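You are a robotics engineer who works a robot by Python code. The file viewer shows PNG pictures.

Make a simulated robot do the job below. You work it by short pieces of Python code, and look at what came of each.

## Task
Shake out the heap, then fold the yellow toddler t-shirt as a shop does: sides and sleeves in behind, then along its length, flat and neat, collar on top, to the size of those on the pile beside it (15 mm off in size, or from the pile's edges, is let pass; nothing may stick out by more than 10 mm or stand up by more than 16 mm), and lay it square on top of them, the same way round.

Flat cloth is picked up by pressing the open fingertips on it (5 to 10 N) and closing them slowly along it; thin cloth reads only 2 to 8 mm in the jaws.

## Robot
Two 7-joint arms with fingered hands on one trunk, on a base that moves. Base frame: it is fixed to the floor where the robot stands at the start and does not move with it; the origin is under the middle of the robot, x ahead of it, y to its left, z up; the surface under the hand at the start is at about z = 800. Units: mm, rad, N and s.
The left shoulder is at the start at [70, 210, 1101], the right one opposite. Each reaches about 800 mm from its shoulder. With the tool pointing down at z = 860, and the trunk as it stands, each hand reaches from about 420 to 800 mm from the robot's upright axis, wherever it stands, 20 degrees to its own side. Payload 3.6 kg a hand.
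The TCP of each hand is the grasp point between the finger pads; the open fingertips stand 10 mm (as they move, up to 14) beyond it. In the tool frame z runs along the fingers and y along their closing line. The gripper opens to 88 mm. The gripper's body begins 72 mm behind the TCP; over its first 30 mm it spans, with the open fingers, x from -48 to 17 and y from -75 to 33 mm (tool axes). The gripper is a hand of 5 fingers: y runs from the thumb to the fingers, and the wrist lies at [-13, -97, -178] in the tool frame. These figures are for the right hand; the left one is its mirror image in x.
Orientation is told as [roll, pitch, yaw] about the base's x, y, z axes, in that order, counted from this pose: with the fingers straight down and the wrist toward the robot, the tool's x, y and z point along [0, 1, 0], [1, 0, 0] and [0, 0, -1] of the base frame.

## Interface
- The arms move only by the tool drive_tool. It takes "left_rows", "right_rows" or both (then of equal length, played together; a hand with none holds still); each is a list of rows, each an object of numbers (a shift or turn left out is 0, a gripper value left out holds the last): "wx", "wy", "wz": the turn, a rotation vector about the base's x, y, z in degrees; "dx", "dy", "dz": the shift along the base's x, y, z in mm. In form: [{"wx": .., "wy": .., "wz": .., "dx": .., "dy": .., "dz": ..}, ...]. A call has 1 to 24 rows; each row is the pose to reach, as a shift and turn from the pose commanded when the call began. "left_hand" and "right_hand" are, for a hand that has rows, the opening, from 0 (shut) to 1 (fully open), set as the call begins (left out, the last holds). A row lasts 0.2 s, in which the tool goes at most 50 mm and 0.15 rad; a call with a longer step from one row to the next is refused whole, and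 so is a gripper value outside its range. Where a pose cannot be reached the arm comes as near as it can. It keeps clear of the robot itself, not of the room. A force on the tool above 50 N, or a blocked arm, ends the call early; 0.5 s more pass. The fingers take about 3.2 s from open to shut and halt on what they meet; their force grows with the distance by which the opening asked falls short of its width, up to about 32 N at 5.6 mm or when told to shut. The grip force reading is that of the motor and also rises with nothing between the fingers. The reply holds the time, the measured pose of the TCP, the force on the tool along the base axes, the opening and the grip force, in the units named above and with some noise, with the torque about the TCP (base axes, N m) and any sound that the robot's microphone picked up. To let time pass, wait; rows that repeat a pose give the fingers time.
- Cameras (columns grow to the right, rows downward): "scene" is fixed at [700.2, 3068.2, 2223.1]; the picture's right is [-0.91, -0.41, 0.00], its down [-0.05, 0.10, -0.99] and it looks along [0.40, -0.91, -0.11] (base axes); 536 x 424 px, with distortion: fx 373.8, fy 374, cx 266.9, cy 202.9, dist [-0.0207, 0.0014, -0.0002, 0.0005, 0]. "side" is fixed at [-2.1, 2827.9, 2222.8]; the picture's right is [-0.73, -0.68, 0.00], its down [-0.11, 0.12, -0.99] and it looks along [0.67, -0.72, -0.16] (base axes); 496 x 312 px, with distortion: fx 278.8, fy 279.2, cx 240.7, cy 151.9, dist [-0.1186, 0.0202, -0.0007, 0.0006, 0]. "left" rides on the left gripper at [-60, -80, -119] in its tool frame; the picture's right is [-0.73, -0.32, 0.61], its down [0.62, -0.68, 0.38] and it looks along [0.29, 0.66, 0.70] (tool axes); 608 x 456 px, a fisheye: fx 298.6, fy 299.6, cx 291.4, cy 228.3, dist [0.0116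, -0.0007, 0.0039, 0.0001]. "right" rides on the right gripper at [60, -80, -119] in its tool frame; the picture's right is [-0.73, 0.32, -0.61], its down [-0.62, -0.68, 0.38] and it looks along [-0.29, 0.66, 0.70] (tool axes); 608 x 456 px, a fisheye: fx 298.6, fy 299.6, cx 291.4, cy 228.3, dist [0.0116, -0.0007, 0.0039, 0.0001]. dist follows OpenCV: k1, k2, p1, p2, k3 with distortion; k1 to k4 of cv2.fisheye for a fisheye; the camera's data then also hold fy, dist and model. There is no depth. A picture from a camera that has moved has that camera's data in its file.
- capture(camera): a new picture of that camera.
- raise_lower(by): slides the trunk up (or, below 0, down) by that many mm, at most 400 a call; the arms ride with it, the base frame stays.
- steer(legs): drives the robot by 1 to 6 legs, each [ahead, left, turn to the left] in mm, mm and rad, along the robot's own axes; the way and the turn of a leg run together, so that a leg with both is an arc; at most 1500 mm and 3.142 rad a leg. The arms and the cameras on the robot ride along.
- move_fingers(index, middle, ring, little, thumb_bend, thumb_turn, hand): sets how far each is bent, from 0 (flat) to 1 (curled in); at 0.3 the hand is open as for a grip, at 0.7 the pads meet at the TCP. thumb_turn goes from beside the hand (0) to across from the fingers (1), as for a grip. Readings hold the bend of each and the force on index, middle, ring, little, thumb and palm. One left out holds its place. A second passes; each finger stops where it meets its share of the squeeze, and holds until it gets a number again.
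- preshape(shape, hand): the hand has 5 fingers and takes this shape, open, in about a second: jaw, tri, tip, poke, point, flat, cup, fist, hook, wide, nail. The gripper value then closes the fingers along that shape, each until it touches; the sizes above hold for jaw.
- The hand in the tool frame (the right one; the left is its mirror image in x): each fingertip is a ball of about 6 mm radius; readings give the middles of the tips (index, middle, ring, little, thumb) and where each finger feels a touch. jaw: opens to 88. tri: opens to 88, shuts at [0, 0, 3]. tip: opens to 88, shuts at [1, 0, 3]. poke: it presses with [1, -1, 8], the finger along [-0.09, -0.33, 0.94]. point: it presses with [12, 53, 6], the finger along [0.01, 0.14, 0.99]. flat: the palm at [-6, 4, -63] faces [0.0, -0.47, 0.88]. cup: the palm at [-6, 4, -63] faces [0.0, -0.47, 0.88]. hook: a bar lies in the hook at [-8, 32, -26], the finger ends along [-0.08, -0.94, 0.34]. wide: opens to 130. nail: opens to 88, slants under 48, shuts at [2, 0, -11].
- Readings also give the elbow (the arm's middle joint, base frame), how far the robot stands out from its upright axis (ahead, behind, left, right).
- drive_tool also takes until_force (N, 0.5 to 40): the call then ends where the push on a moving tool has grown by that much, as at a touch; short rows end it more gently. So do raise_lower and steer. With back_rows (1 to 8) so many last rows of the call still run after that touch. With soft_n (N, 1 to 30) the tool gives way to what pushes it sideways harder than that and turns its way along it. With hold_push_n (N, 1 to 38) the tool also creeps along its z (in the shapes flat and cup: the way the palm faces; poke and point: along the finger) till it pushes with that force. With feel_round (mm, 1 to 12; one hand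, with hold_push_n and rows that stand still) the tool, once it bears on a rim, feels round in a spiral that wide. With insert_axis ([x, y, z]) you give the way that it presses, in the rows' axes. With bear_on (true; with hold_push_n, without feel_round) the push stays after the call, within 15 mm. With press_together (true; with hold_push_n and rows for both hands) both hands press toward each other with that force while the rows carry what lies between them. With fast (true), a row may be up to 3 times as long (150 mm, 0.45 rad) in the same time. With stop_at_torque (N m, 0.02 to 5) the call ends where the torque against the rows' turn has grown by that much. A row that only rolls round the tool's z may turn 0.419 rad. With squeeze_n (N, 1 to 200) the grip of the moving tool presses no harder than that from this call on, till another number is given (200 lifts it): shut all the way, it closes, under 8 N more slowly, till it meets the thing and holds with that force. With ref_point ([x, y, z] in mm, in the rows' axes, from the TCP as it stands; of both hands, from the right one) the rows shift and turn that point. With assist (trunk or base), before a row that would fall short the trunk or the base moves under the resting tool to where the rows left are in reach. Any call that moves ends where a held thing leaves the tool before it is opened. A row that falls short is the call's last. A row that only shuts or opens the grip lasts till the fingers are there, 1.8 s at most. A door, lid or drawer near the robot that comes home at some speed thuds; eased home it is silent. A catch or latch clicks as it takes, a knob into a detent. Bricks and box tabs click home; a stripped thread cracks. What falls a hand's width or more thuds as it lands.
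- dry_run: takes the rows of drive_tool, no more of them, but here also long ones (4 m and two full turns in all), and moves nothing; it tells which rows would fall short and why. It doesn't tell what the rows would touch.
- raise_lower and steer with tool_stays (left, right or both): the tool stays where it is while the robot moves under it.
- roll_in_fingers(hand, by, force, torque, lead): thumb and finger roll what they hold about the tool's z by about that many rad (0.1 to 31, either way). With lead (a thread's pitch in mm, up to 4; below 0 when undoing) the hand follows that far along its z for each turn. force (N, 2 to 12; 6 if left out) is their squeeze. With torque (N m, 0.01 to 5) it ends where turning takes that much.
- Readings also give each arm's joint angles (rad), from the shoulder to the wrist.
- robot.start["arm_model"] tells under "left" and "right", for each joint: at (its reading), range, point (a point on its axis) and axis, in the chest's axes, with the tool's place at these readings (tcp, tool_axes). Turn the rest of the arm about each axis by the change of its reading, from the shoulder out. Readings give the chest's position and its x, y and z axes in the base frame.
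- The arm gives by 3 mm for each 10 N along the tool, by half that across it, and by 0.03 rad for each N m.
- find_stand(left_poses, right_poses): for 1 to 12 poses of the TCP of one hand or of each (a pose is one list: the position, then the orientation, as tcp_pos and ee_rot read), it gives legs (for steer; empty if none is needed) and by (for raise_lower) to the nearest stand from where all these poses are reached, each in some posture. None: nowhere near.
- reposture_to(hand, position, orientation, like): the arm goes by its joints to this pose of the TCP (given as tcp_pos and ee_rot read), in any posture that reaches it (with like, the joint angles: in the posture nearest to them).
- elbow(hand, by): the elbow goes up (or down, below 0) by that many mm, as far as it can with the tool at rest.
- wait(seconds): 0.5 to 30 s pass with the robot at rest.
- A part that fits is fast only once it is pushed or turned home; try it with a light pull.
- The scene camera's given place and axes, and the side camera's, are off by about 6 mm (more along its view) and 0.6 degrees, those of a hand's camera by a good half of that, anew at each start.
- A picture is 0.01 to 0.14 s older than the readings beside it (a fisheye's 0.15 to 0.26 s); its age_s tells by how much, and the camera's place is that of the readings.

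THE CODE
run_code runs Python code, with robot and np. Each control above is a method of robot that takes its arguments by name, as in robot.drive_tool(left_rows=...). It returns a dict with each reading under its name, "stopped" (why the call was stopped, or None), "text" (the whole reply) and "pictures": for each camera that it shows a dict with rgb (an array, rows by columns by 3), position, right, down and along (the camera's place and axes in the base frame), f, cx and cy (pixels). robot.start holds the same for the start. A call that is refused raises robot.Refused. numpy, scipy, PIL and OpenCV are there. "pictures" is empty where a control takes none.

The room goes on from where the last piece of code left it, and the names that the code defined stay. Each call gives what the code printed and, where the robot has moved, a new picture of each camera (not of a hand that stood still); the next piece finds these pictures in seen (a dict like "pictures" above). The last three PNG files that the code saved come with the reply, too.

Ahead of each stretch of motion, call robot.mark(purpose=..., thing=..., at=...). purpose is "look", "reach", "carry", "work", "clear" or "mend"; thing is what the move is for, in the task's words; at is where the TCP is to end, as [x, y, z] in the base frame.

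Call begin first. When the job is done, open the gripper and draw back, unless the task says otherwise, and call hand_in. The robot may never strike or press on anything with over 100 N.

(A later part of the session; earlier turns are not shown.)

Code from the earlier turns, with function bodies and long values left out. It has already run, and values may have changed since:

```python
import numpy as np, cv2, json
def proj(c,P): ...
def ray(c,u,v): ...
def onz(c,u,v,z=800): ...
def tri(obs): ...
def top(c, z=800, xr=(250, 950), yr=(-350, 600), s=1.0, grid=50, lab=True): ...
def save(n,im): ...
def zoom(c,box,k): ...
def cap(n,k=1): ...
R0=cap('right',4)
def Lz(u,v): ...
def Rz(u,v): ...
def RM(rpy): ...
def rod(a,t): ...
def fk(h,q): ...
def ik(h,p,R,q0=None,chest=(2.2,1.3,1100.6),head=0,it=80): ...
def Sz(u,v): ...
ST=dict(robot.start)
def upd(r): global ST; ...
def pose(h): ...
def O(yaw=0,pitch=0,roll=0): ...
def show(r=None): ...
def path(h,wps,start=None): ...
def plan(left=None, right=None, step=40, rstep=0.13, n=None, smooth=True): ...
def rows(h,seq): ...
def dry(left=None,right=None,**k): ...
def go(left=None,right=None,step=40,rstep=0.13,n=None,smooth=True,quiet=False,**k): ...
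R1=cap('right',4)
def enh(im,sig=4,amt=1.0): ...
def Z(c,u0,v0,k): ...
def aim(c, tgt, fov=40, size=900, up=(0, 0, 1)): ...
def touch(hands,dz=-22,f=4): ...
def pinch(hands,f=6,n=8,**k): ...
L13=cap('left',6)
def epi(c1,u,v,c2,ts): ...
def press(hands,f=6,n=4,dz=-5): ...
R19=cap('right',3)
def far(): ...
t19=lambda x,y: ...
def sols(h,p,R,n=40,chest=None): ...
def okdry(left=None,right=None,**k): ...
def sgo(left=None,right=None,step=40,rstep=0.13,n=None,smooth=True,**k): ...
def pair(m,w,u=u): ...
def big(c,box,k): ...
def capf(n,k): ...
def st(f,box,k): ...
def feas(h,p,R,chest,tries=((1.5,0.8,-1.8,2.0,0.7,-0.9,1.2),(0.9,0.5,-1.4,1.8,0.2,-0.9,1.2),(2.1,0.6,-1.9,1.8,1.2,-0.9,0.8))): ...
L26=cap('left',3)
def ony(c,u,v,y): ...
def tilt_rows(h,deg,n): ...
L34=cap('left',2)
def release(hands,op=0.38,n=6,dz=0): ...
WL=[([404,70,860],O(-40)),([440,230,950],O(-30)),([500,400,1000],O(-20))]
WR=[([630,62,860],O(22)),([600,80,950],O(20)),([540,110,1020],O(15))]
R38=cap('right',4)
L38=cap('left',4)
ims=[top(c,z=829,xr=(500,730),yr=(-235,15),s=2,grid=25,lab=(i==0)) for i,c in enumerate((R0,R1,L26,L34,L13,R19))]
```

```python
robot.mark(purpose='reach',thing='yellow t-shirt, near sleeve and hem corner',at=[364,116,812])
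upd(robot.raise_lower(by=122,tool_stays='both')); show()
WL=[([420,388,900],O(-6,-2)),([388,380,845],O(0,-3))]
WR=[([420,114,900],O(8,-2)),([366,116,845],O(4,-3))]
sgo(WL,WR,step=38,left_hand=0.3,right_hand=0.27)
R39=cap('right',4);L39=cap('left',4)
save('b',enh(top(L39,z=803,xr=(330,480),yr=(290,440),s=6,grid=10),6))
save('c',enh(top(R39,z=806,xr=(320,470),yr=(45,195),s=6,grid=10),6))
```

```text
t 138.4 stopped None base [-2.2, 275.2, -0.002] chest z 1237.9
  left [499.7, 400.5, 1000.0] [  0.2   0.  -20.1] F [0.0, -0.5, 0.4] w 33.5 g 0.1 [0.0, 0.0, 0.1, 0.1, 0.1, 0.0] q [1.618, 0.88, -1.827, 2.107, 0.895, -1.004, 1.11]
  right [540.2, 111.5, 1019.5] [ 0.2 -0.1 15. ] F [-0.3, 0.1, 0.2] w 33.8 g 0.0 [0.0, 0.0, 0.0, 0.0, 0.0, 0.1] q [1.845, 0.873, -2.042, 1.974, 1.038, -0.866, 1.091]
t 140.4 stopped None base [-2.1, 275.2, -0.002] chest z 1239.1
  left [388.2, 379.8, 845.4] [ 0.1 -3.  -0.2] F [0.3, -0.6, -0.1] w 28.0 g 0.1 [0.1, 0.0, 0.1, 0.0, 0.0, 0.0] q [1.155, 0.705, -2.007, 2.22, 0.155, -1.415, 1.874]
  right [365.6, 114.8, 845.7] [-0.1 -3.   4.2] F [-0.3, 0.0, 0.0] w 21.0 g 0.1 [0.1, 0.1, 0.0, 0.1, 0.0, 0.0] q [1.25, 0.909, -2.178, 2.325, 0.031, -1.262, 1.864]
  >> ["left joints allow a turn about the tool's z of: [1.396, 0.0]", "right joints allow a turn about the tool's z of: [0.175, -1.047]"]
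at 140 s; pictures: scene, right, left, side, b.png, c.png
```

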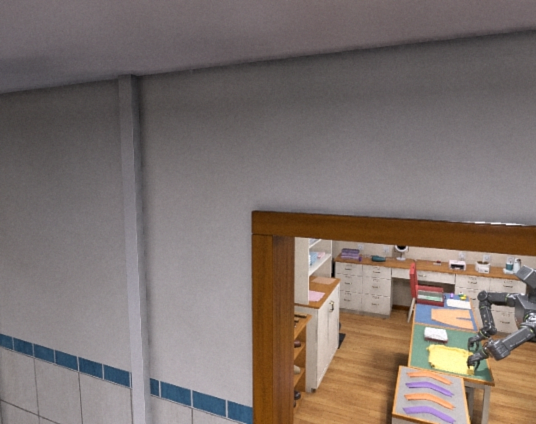

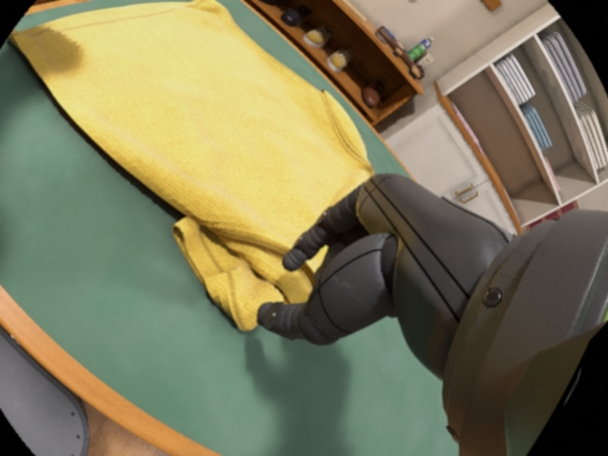

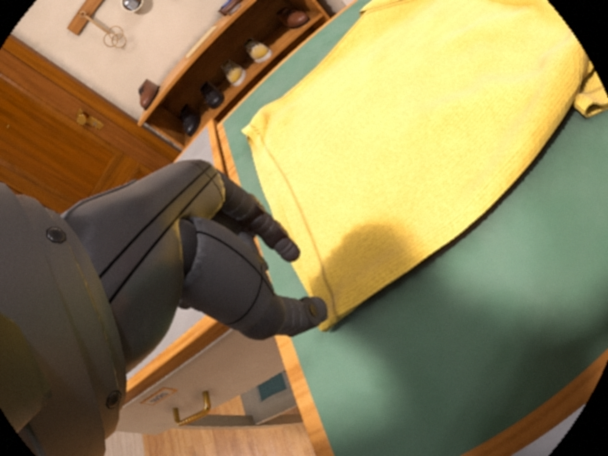

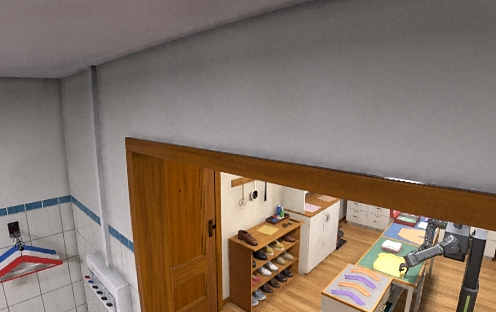

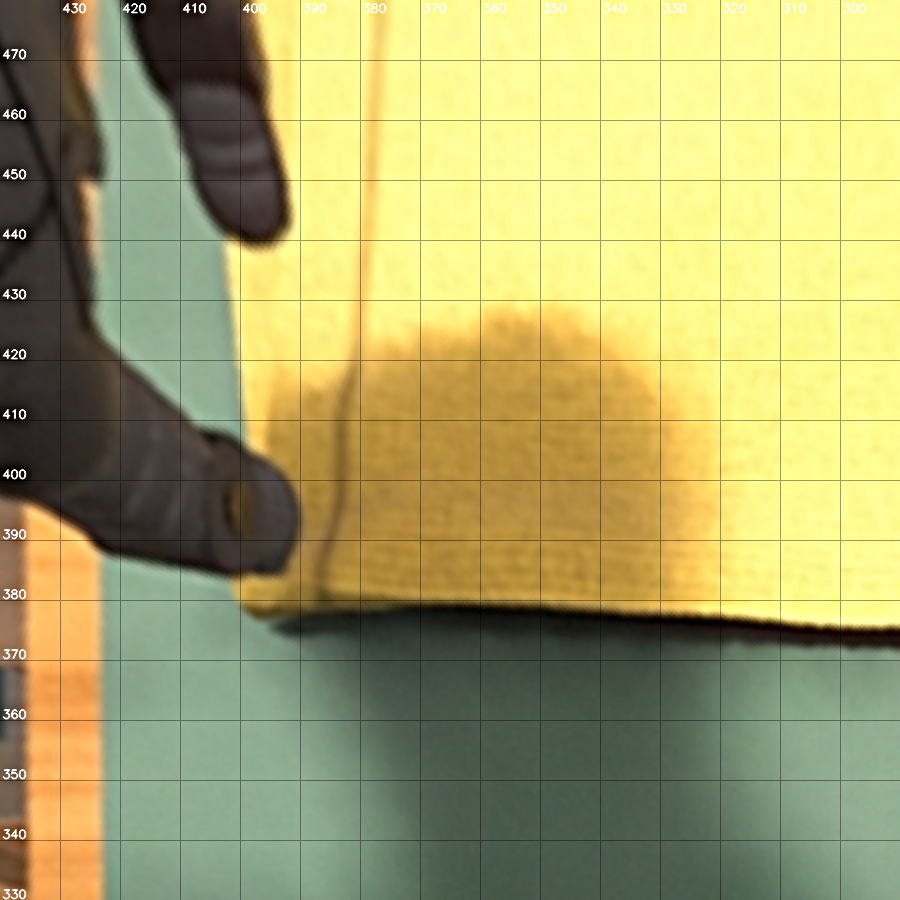

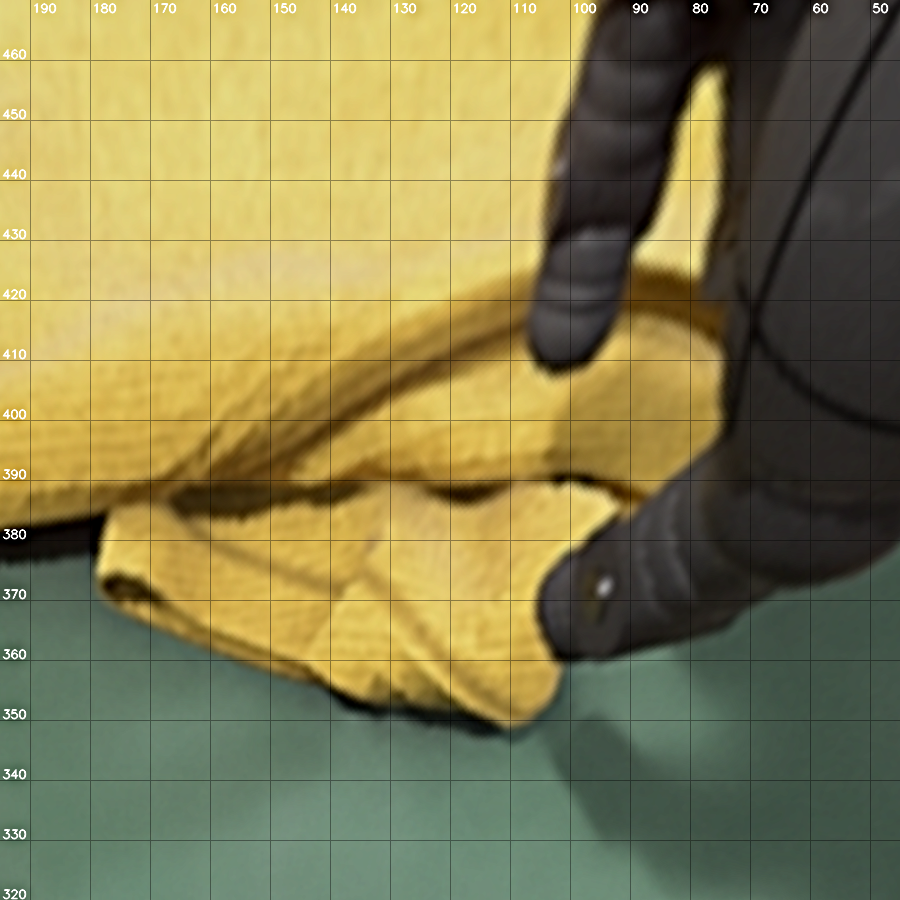

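```python
sgo([([388,380,819],O(0,-3))],[([363,121,821],O(4,-3))],step=12,quiet=True)
press(['left','right'],f=5,n=4,dz=-5)
R40=cap('right',1);L40=cap('left',1)
robot.mark(purpose='work',thing='yellow t-shirt, fold the near side and sleeve in',at=[535,118,825])
pinch(['left','right'],f=5,n=6,squeeze_n=12); print(ST['left_fingertips'],ST['right_fingertips'])
R41=cap('right',2);L41=cap('left',2)
pl=pose('left')[0];pr=pose('right')[0]
save('a',np.vstack([np.hstack([enh(aim(L40,pl,fov=35,size=600)['rgb']),enh(aim(R40,pr,fov=35,size=600)['rgb'])]),np.hstack([enh(aim(L41,pl,fov=35,size=600)['rgb']),enh(aim(R41,pr,fov=35,size=600)['rgb'])])]))
```

```text
t 142.6 stopped None base [-2.1, 275.2, -0.002] chest z 1239.2
  left [387.1, 380.0, 811.8] [ 0.1 -3.  -0.2] F [-0.1, -0.5, 0.9] w 28.0 g 0.1 [0.1, 0.0, 0.0, 0.0, 0.1, 0.1] q [1.084, 0.679, -2.019, 2.126, 0.086, -1.363, 1.895]
  right [363.0, 121.7, 811.9] [-0.1 -2.9  4.3] F [-0.6, 0.3, 3.3] w 21.0 g 0.1 [0.0, 0.0, 0.0, 0.0, 2.8, 0.1] q [1.155, 0.85, -2.171, 2.224, -0.035, -1.243, 1.904]
  >> ["left joints allow a turn about the tool's z of: [6.109, 0.0]", "right joints allow a turn about the tool's z of: [0.175, -1.222]"]
t 145.9 stopped None base [-2.2, 275.2, -0.002] chest z 1239.1
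  left [387.8, 379.1, 811.3] [ 0.  -3.  -0.2] F [-1.2, -1.1, 4.6] w 0.0 g 12.1 [0.1, 0.0, 0.0, 0.1, 0.0, 0.0] q [1.082, 0.677, -2.018, 2.121, 0.086, -1.361, 1.894]
  right [363.7, 121.8, 812.3] [ 0.  -3.   3.8] F [1.0, 0.6, 4.2] w 0.0 g 12.1 [0.1, 0.0, 0.1, 0.0, 1.8, 0.0] q [1.152, 0.85, -2.164, 2.224, -0.033, -1.248, 1.908]
  >> ["left joints allow a turn about the tool's z of: [6.109, 0.0]", "right joints allow a turn about the tool's z of: [0.175, -1.222]"]
[[-1.3, 6.9, 4.3], [7.9, -1.8, -49.6], [21.4, -3.6, -54.6], [31.1, -5.3, -58.4], [-0.2, -5.8, 4.4]] [[1.2, 2.8, 2.8], [-7.7, -2.1, -49.1], [-21.1, -4.0, -55.0], [-31.2, -4.5, -60.3], [-0.5, -8.5, 4.1]]
at 146 s; pictures: scene, right, left, side, a.png
```

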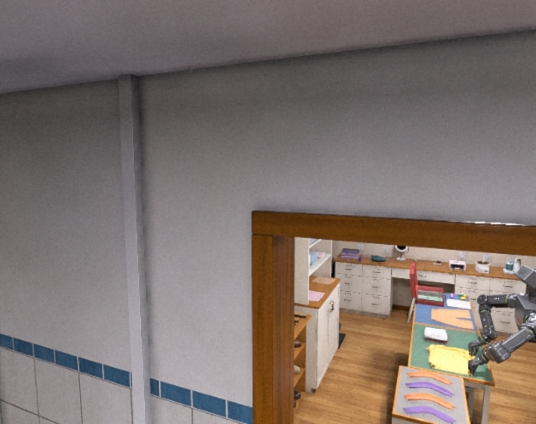

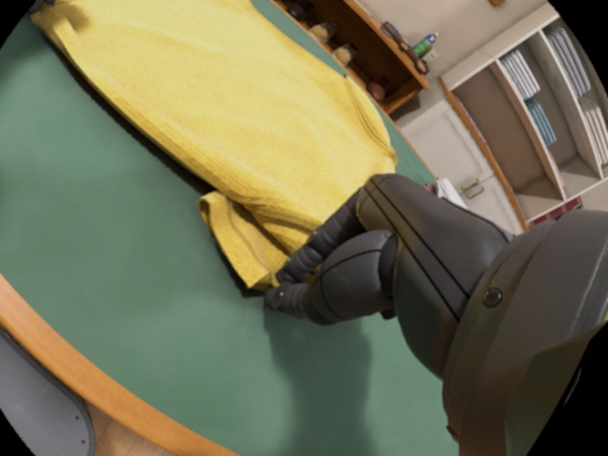

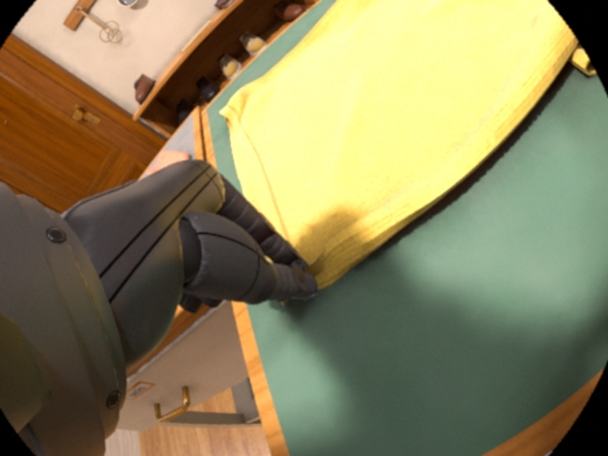

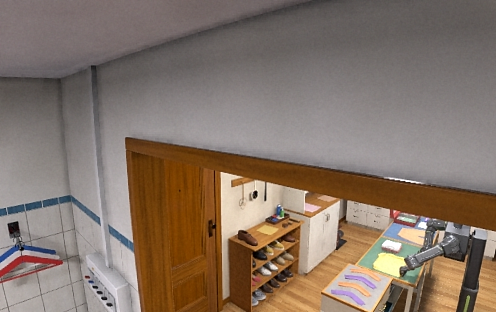

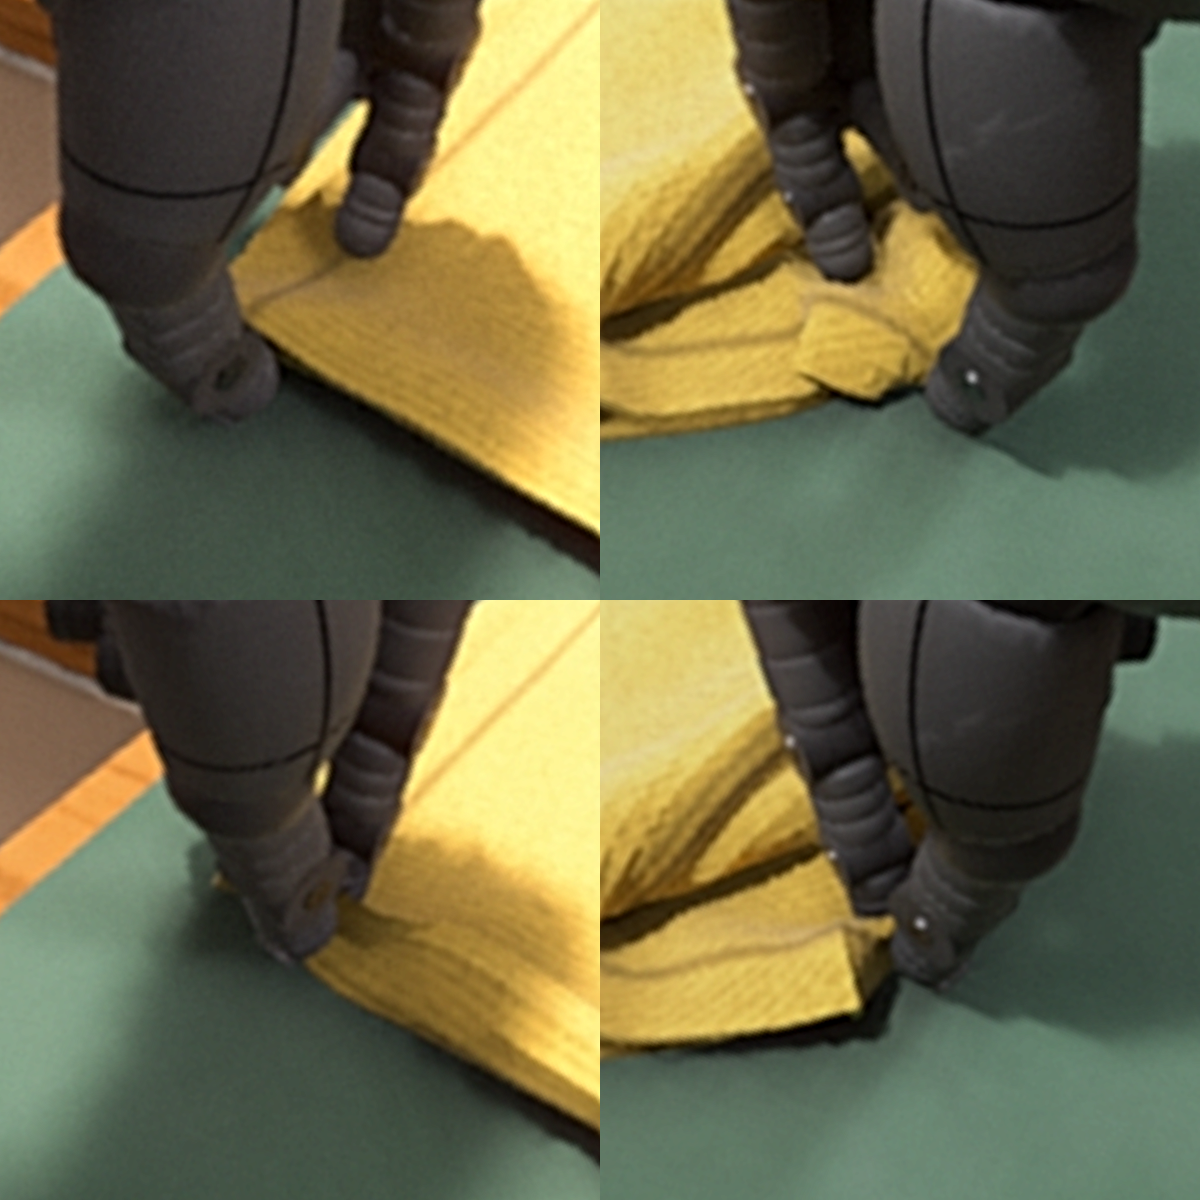

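```python
WL=[([389,379,816],O(0,-2)),([394,379,826],O(0,1)),([408,379,838],O(0,6))]
WR=[([348,120,830],O(5,-1)),([346,118,862],O(6,2)),([385,118,898],O(4,6))]
sgo(WL,WR,step=14)
R42=cap('right',2);L42=cap('left',2);sc=cap('scene',6);sd=cap('side',6)
save('a',np.hstack([big(sc,(415,325,490,382),11),big(sd,(362,232,430,289),11)]))
```

```text
t 148.8 stopped None base [-2.1, 275.2, -0.002] chest z 1239.7
  left [408.9, 379.7, 836.4] [-0.2  6.   0.2] F [-0.8, -1.4, 0.5] w 0.0 g 12.1 [0.0, 0.0, 0.0, 0.0, 0.0, 0.0] q [1.189, 0.698, -1.929, 2.096, 0.412, -1.276, 1.745]
  right [384.8, 117.4, 895.5] [0.1 6.1 4.3] F [-0.8, -0.5, -0.5] w 0.0 g 12.1 [0.0, 0.1, 0.0, 0.1, 0.1, 0.1] q [1.426, 0.941, -2.059, 2.349, 0.482, -1.206, 1.656]
  >> ["left joints allow a turn about the tool's z of: [1.047, -1.571]", "right joints allow a turn about the tool's z of: [1.396, -0.873]"]
at 149 s; pictures: scene, right, left, side, a.png
```

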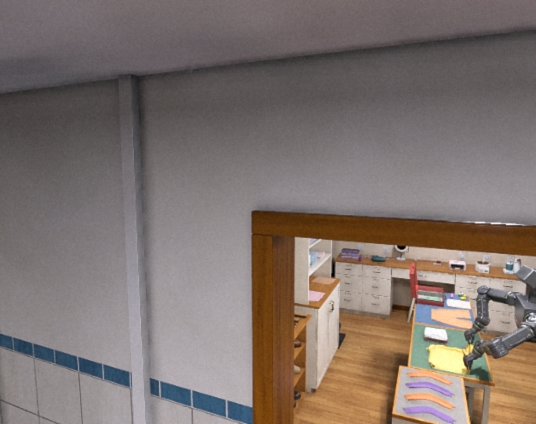

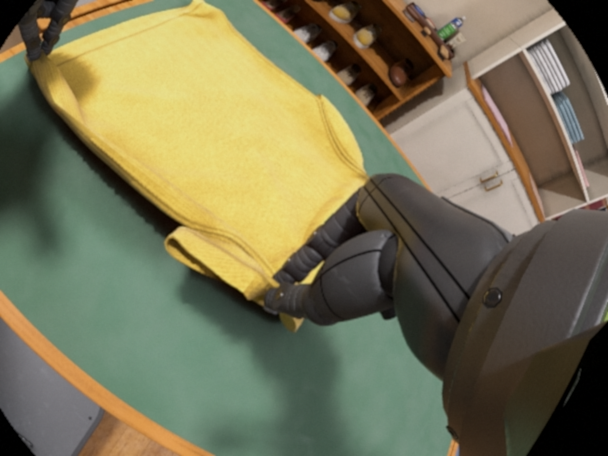

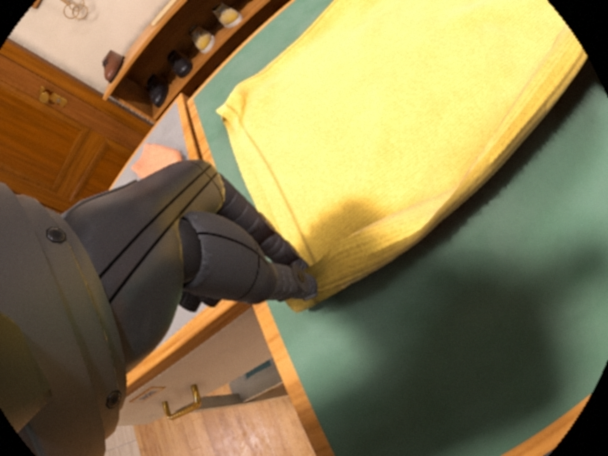

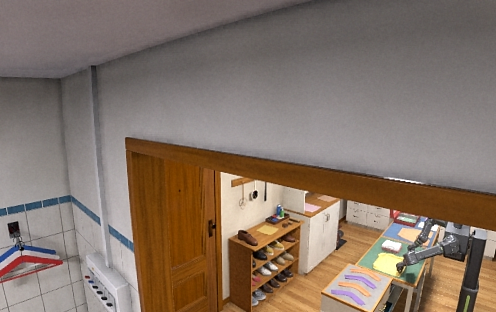

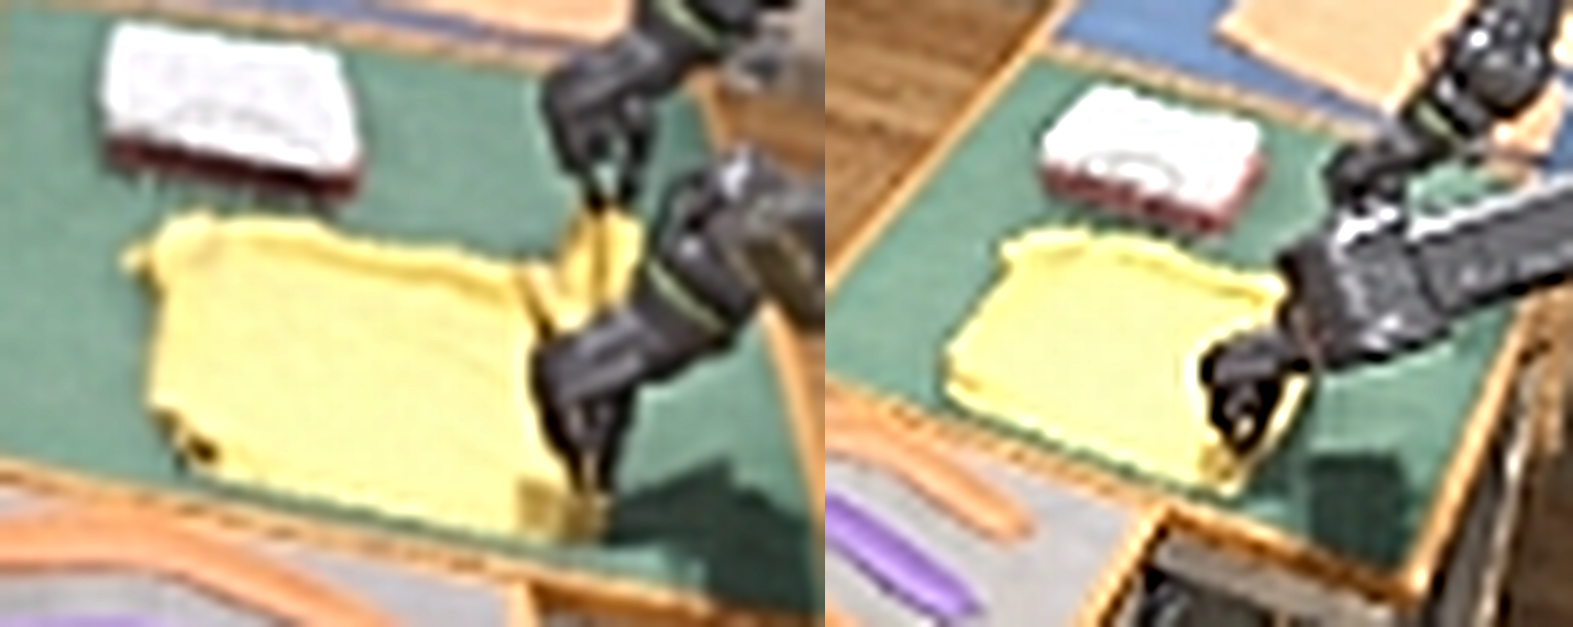

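```python
WL=[([428,380,843],O(0,10)),([448,380,839],O(0,16)),([459,380,829],O(0,22))]
WR=[([432,117,910],O(3,10)),([485,117,893],O(2,16)),([520,117,858],O(0,22))]
sgo(WL,WR,step=16)
R43=cap('right',3);L43=cap('left',3)
save('b',top(L43,z=806,xr=(330,700),yr=(-10,440),s=2))
save('c',top(R43,z=806,xr=(330,700),yr=(-10,440),s=2))
```

```text
t 151.4 stopped None base [-2.1, 275.2, -0.002] chest z 1240.2
  left [458.3, 380.2, 829.2] [ 0.2 21.7  0.4] F [-0.1, -0.9, 0.5] w 0.0 g 12.1 [0.0, 0.0, 0.0, 0.0, 0.1, 0.0] q [1.278, 0.6, -1.873, 1.754, 0.932, -1.108, 1.391]
  right [519.8, 117.2, 858.0] [-0.1 21.9  0. ] F [-0.8, -0.9, 0.6] w 0.0 g 12.0 [0.0, 0.0, 0.1, 0.0, 0.0, 0.0] q [1.454, 0.634, -1.986, 1.587, 1.183, -0.963, 1.141]
  >> ["left joints allow a turn about the tool's z of: [1.92, -1.396]", "right joints allow a turn about the tool's z of: [1.396, -1.571]"]
at 151 s; pictures: scene, right, left, side, b.png, c.png
```

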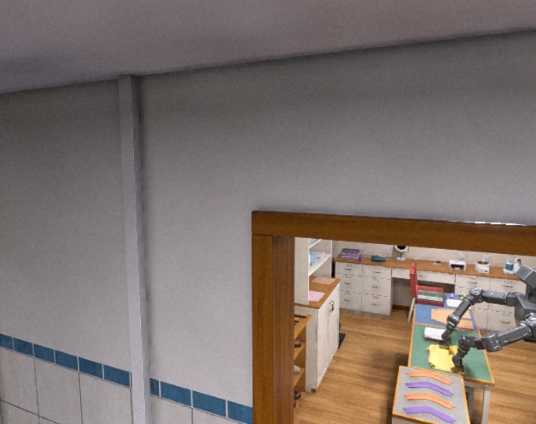

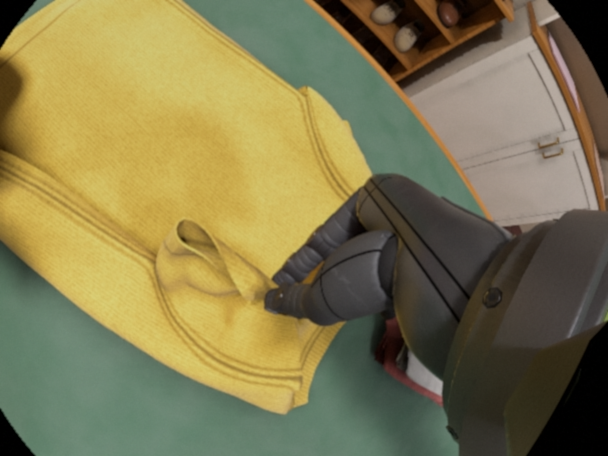

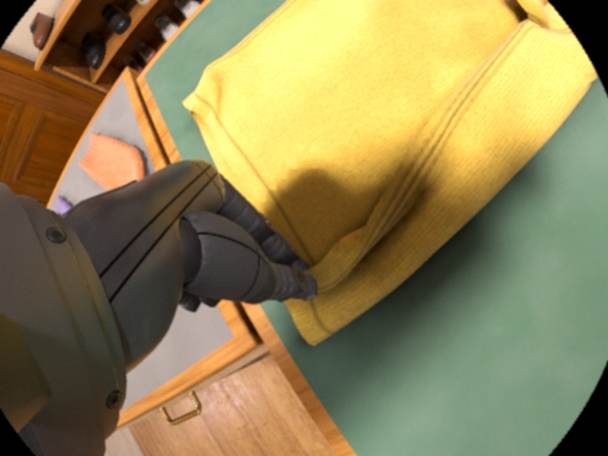

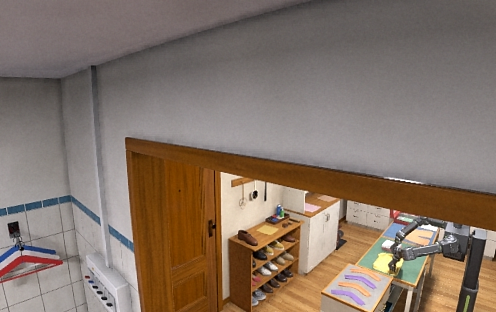

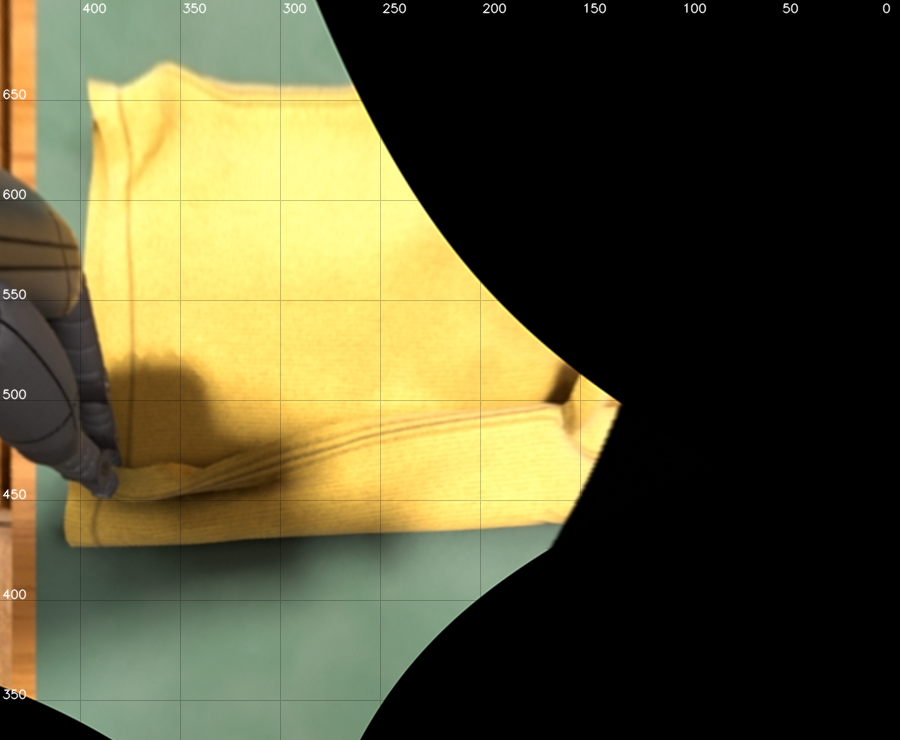

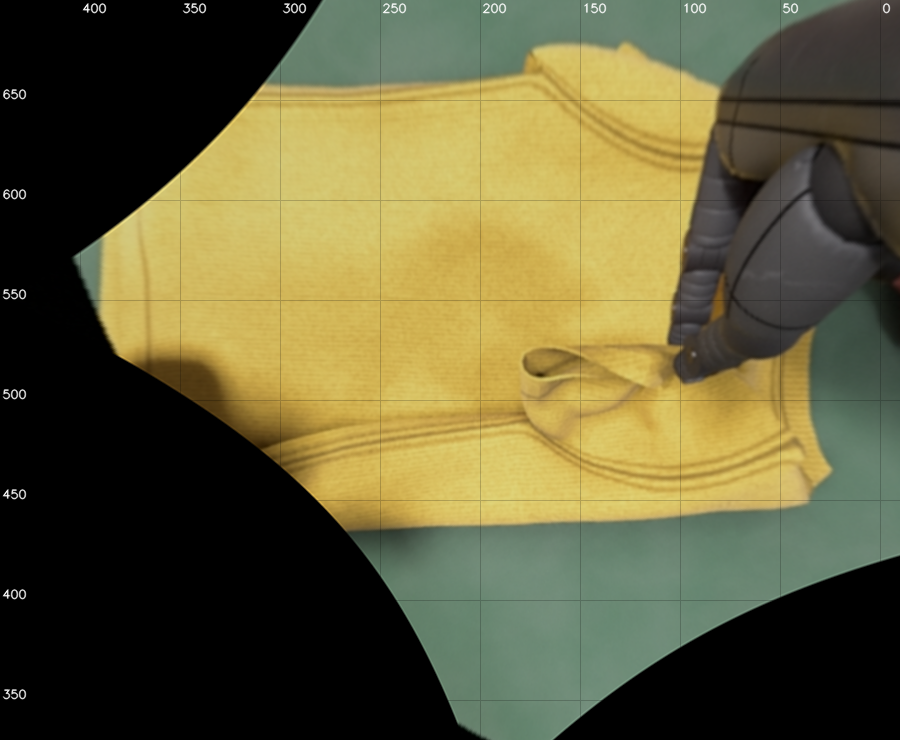

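```python
WL=[([455,380,833],O(0,22)),([452,380,835],O(0,22)),([456,380,830],O(0,24)),([461,380,824],O(0,25))]
WR=[([485,117,878],O(0,20)),([455,117,886],O(0,18)),([472,117,860],O(0,22)),([494,117,834],O(0,25))]
sgo(WL,WR,step=14)
R44=cap('right',3);L44=cap('left',3)
save('b',top(L44,z=806,xr=(330,700),yr=(-10,440),s=2))
save('c',top(R44,z=806,xr=(330,700),yr=(-10,440),s=2))
```

```text
t 154.0 stopped None base [-2.2, 275.2, -0.002] chest z 1238.6
  left [461.3, 380.3, 823.9] [-0.1 25.1 -0.2] F [-0.4, -0.6, 0.2] w 0.0 g 11.9 [0.0, 0.1, 0.1, 0.0, 0.0, 0.0] q [1.272, 0.583, -1.861, 1.689, 1.023, -1.098, 1.304]
  right [493.8, 116.9, 833.6] [-0.1 25.   0. ] F [-1.6, -1.5, 0.8] w 0.0 g 11.7 [0.0, 0.0, 0.0, 0.0, 0.1, 0.1] q [1.431, 0.634, -2.032, 1.611, 1.189, -0.942, 1.171]
  >> ["left joints allow a turn about the tool's z of: [1.92, -1.396]", "right joints allow a turn about the tool's z of: [1.396, -1.571]"]
at 154 s; pictures: scene, right, left, side, b.png, c.png
```

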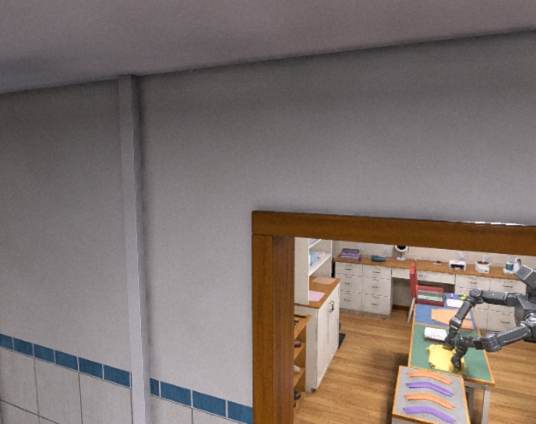

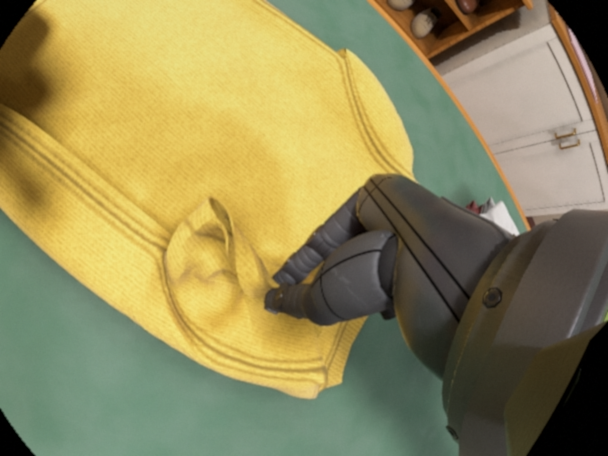

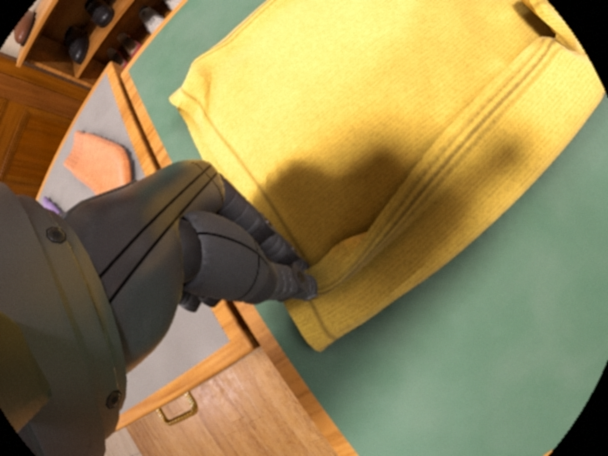

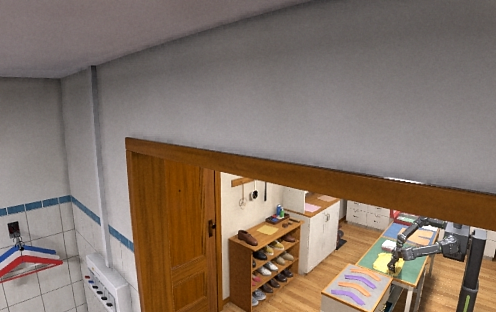

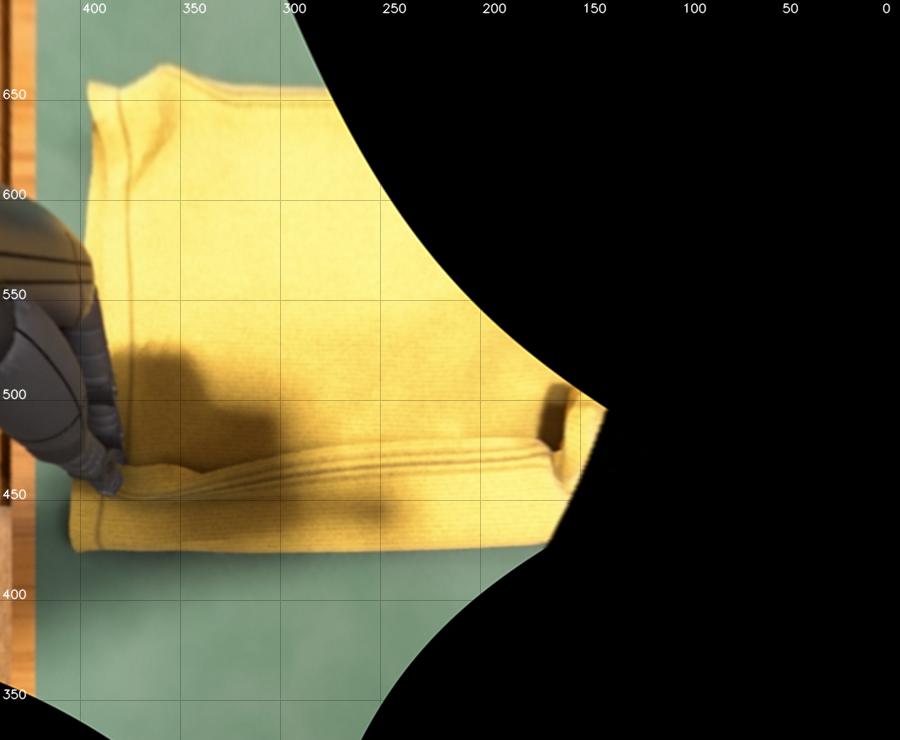

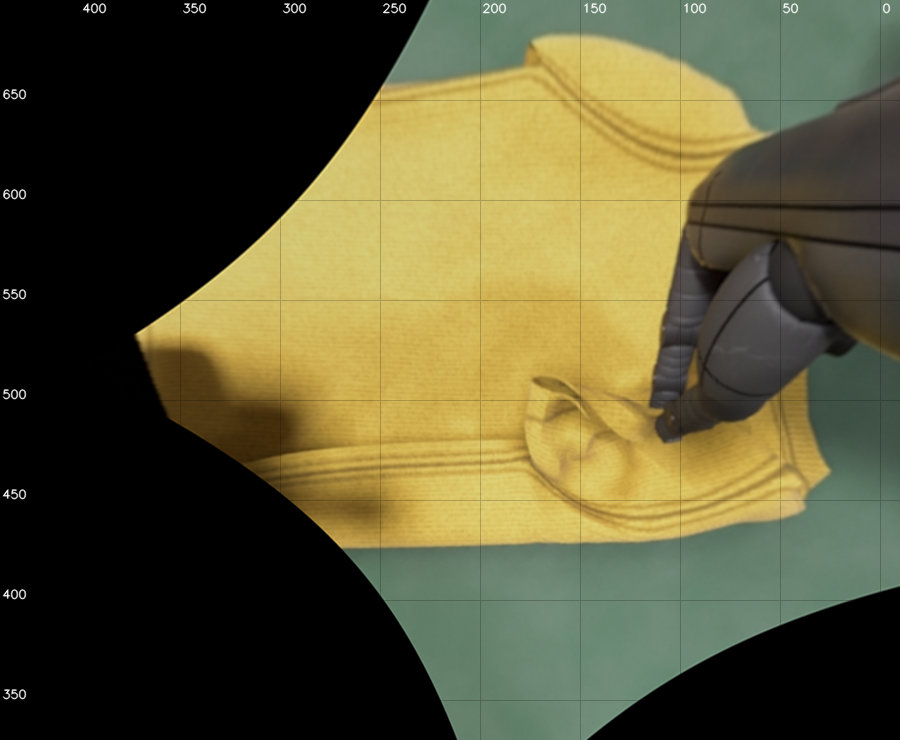

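```python
sgo([([465,380,820],O(0,25))],[([495,109,822],O(0,25))],step=8,quiet=True)
robot.mark(purpose='clear',thing='yellow t-shirt, near side',at=[560,110,900])
release(['left','right'],op=0.22,n=4,dz=2)
R45=cap('right',1);L45=cap('left',1)
WL=[([485,380,822],O(0,14)),([508,380,823],O(0,4)),([530,382,850],O(0,0)),([570,385,930],O(-5,0))]
WR=[([515,112,824],O(0,14)),([540,114,825],O(0,4)),([562,114,852],O(0,0)),([610,115,930],O(5,0))]
sgo(WL,WR,step=22)
R46=cap('right',3);L46=cap('left',3)
save('a',np.hstack([enh(aim(L45,[468,380,812],fov=35,size=600)['rgb']),enh(aim(R45,[498,110,812],fov=35,size=600)['rgb'])]))
save('b',top(L46,z=806,xr=(380,740),yr=(-10,440),s=2))
save('c',top(R46,z=806,xr=(380,740),yr=(-10,440),s=2))
```

```text
t 157.0 stopped None base [-2.1, 275.2, -0.002] chest z 1238.6
  left [465.3, 380.2, 821.3] [-0.1 25.1 -0.2] F [-0.5, -0.3, -0.2] w 18.2 g 0.0 [0.0, 0.0, 0.0, 0.0, 0.0, 0.0] q [1.267, 0.574, -1.857, 1.667, 1.028, -1.091, 1.292]
  right [495.3, 108.5, 823.7] [-0.1 25.   0. ] F [-1.4, -1.4, 0.8] w 21.2 g 0.1 [0.1, 0.0, 0.1, 0.0, 0.0, 0.0] q [1.41, 0.641, -2.033, 1.583, 1.183, -0.92, 1.147]
  >> ["left joints allow a turn about the tool's z of: [1.92, -1.396]", "right joints allow a turn about the tool's z of: [1.396, -1.571]"]
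t 159.2 stopped None base [-2.2, 275.2, -0.002] chest z 1239.3
  left [569.8, 384.4, 930.4] [ 0.2  0.  -4.9] F [0.2, -0.6, -0.4] w 18.0 g 0.1 [0.0, 0.1, 0.1, 0.1, 0.0, 0.0] q [1.461, 0.635, -1.836, 1.747, 0.749, -1.025, 1.351]
  right [610.4, 115.5, 930.4] [0.3 0.1 4.7] F [-0.4, 0.4, -0.5] w 21.2 g 0.1 [0.0, 0.1, 0.1, 0.0, 0.0, 0.0] q [1.567, 0.66, -1.981, 1.587, 0.895, -0.813, 1.232]
  >> ["left joints allow a turn about the tool's z of: [0.698, -1.745]", "right joints allow a turn about the tool's z of: [1.571, -0.349]"]
at 159 s; pictures: scene, right, left, side, a.png, b.png, c.png
```

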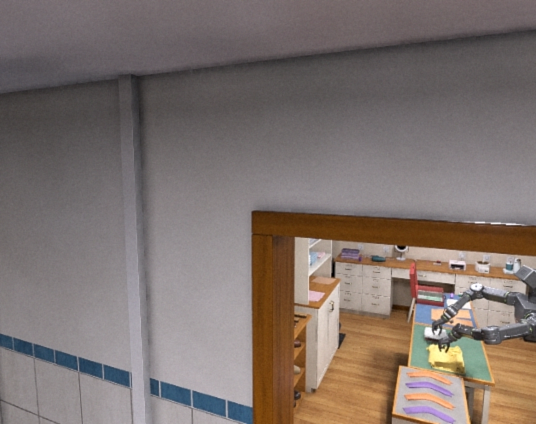

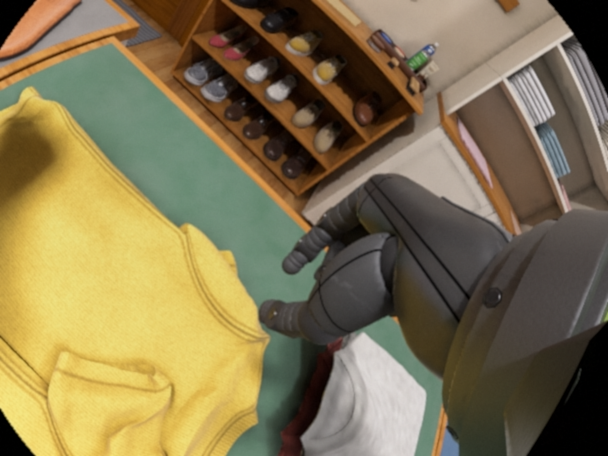

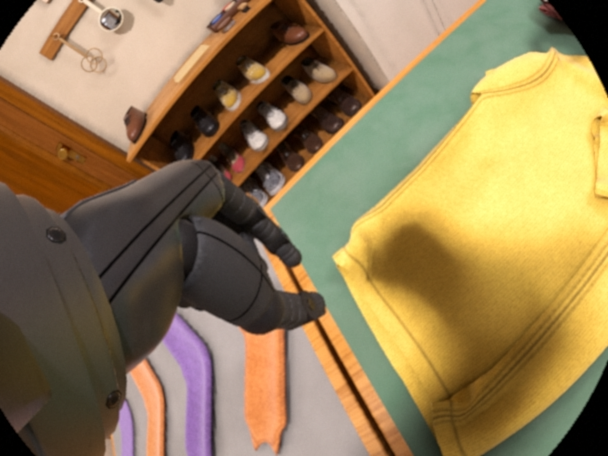

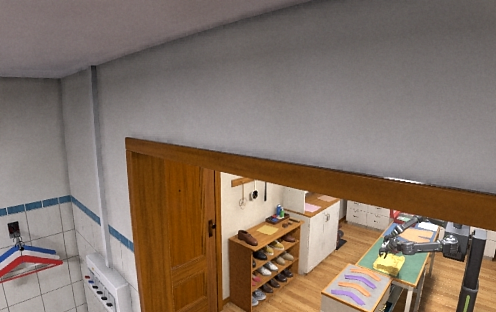

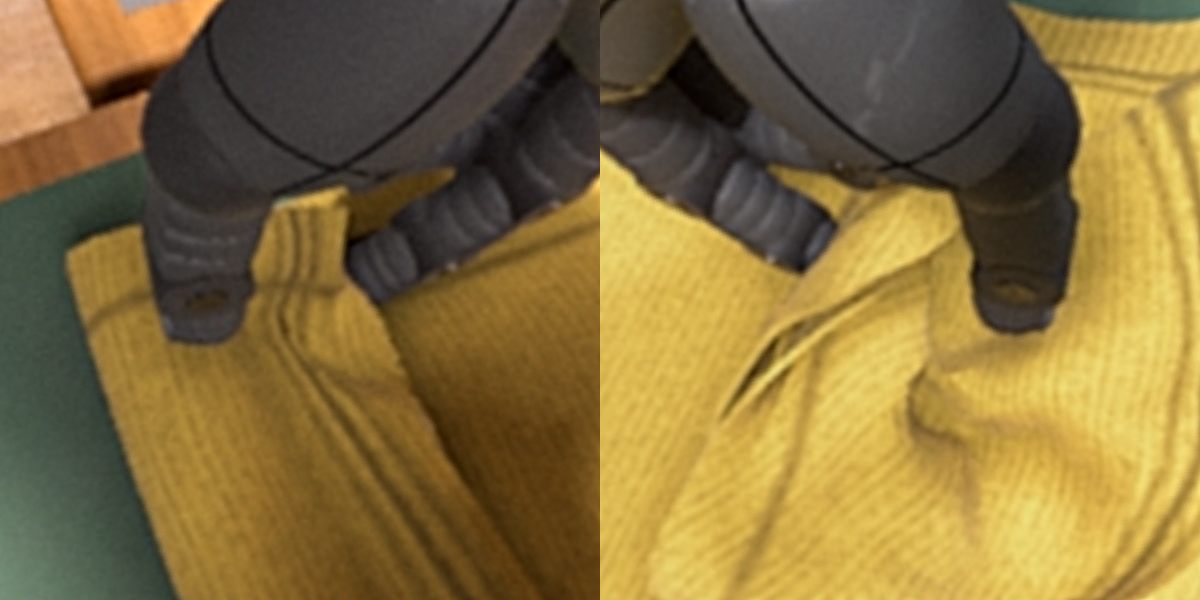

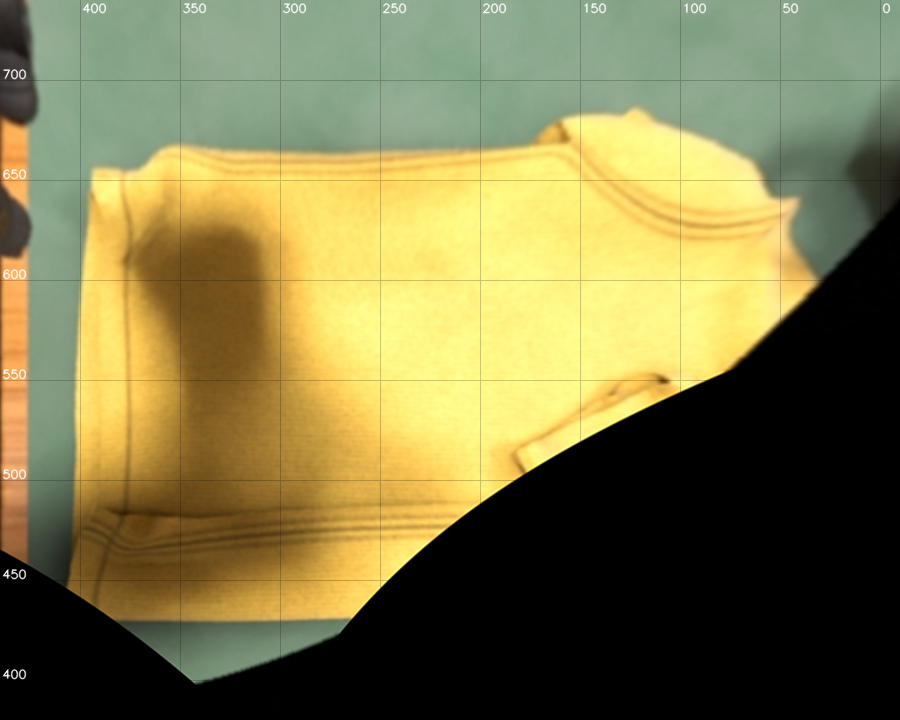

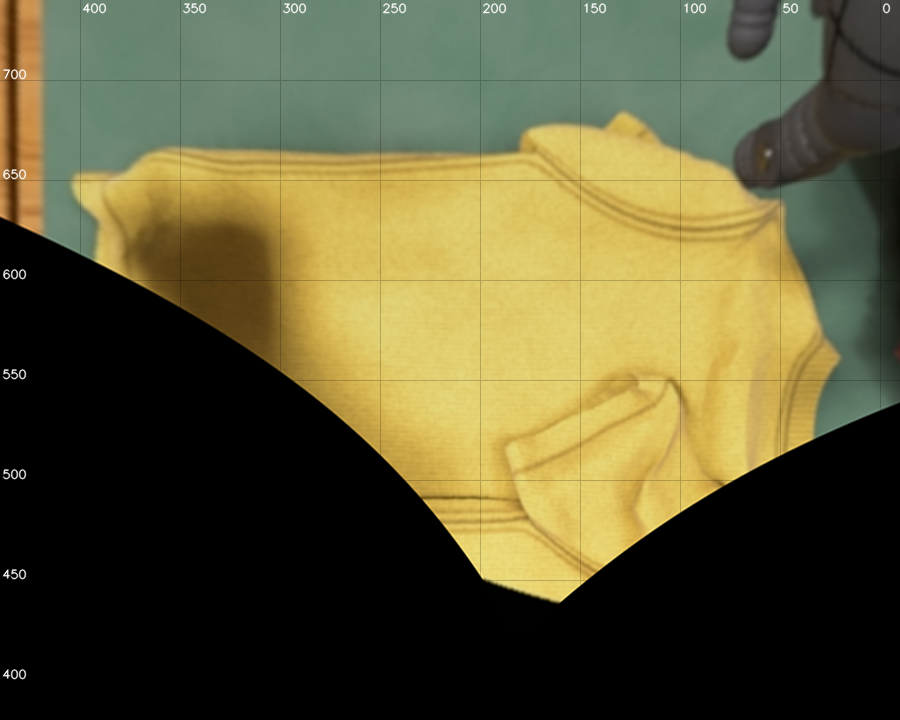

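```python
robot.mark(purpose='reach',thing='yellow t-shirt, far sleeve and hem corner',at=[685,126,812])
WL=[([630,380,890],O(-3,0)),([650,378,862],O(0,0))]
WR=[([665,122,900],O(5,0)),([690,126,868],O(5,0))]
sgo(WL,WR,step=30,left_hand=0.32,right_hand=0.3)
R47=cap('right',4);L47=cap('left',4);sc=cap('scene',8)
save('b',enh(top(L47,z=806,xr=(580,730),yr=(290,440),s=6,grid=10),6))
save('c',enh(top(R47,z=806,xr=(580,730),yr=(45,195),s=6,grid=10),6))
save('a',np.hstack([enh(aim(R46,[670,125,808],fov=28,size=600)['rgb'],6),enh(aim(L46,[670,125,808],fov=22,size=600)['rgb'],6)]))
```

```text
t 160.7 stopped None base [-2.2, 275.2, -0.002] chest z 1239.5
  left [649.2, 378.9, 862.0] [ 0.   0.2 -0.2] F [-0.2, -0.9, 0.7] w 24.5 g 0.1 [0.1, 0.0, 0.1, 0.0, 0.0, 0.0] q [1.312, 0.389, -1.81, 1.197, 0.798, -0.833, 1.229]
  right [690.2, 125.9, 868.6] [-0.1 -0.3  5.2] F [-0.1, -0.3, -0.1] w 26.5 g 0.0 [0.0, 0.0, 0.1, 0.0, 0.1, 0.1] q [1.395, 0.368, -1.967, 0.972, 1.124, -0.59, 0.915]
  >> ["left joints allow a turn about the tool's z of: [0.524, -1.222]", "right joints allow a turn about the tool's z of: [1.047, -0.175]"]
at 161 s; pictures: scene, right, left, side, b.png, c.png, a.png
```

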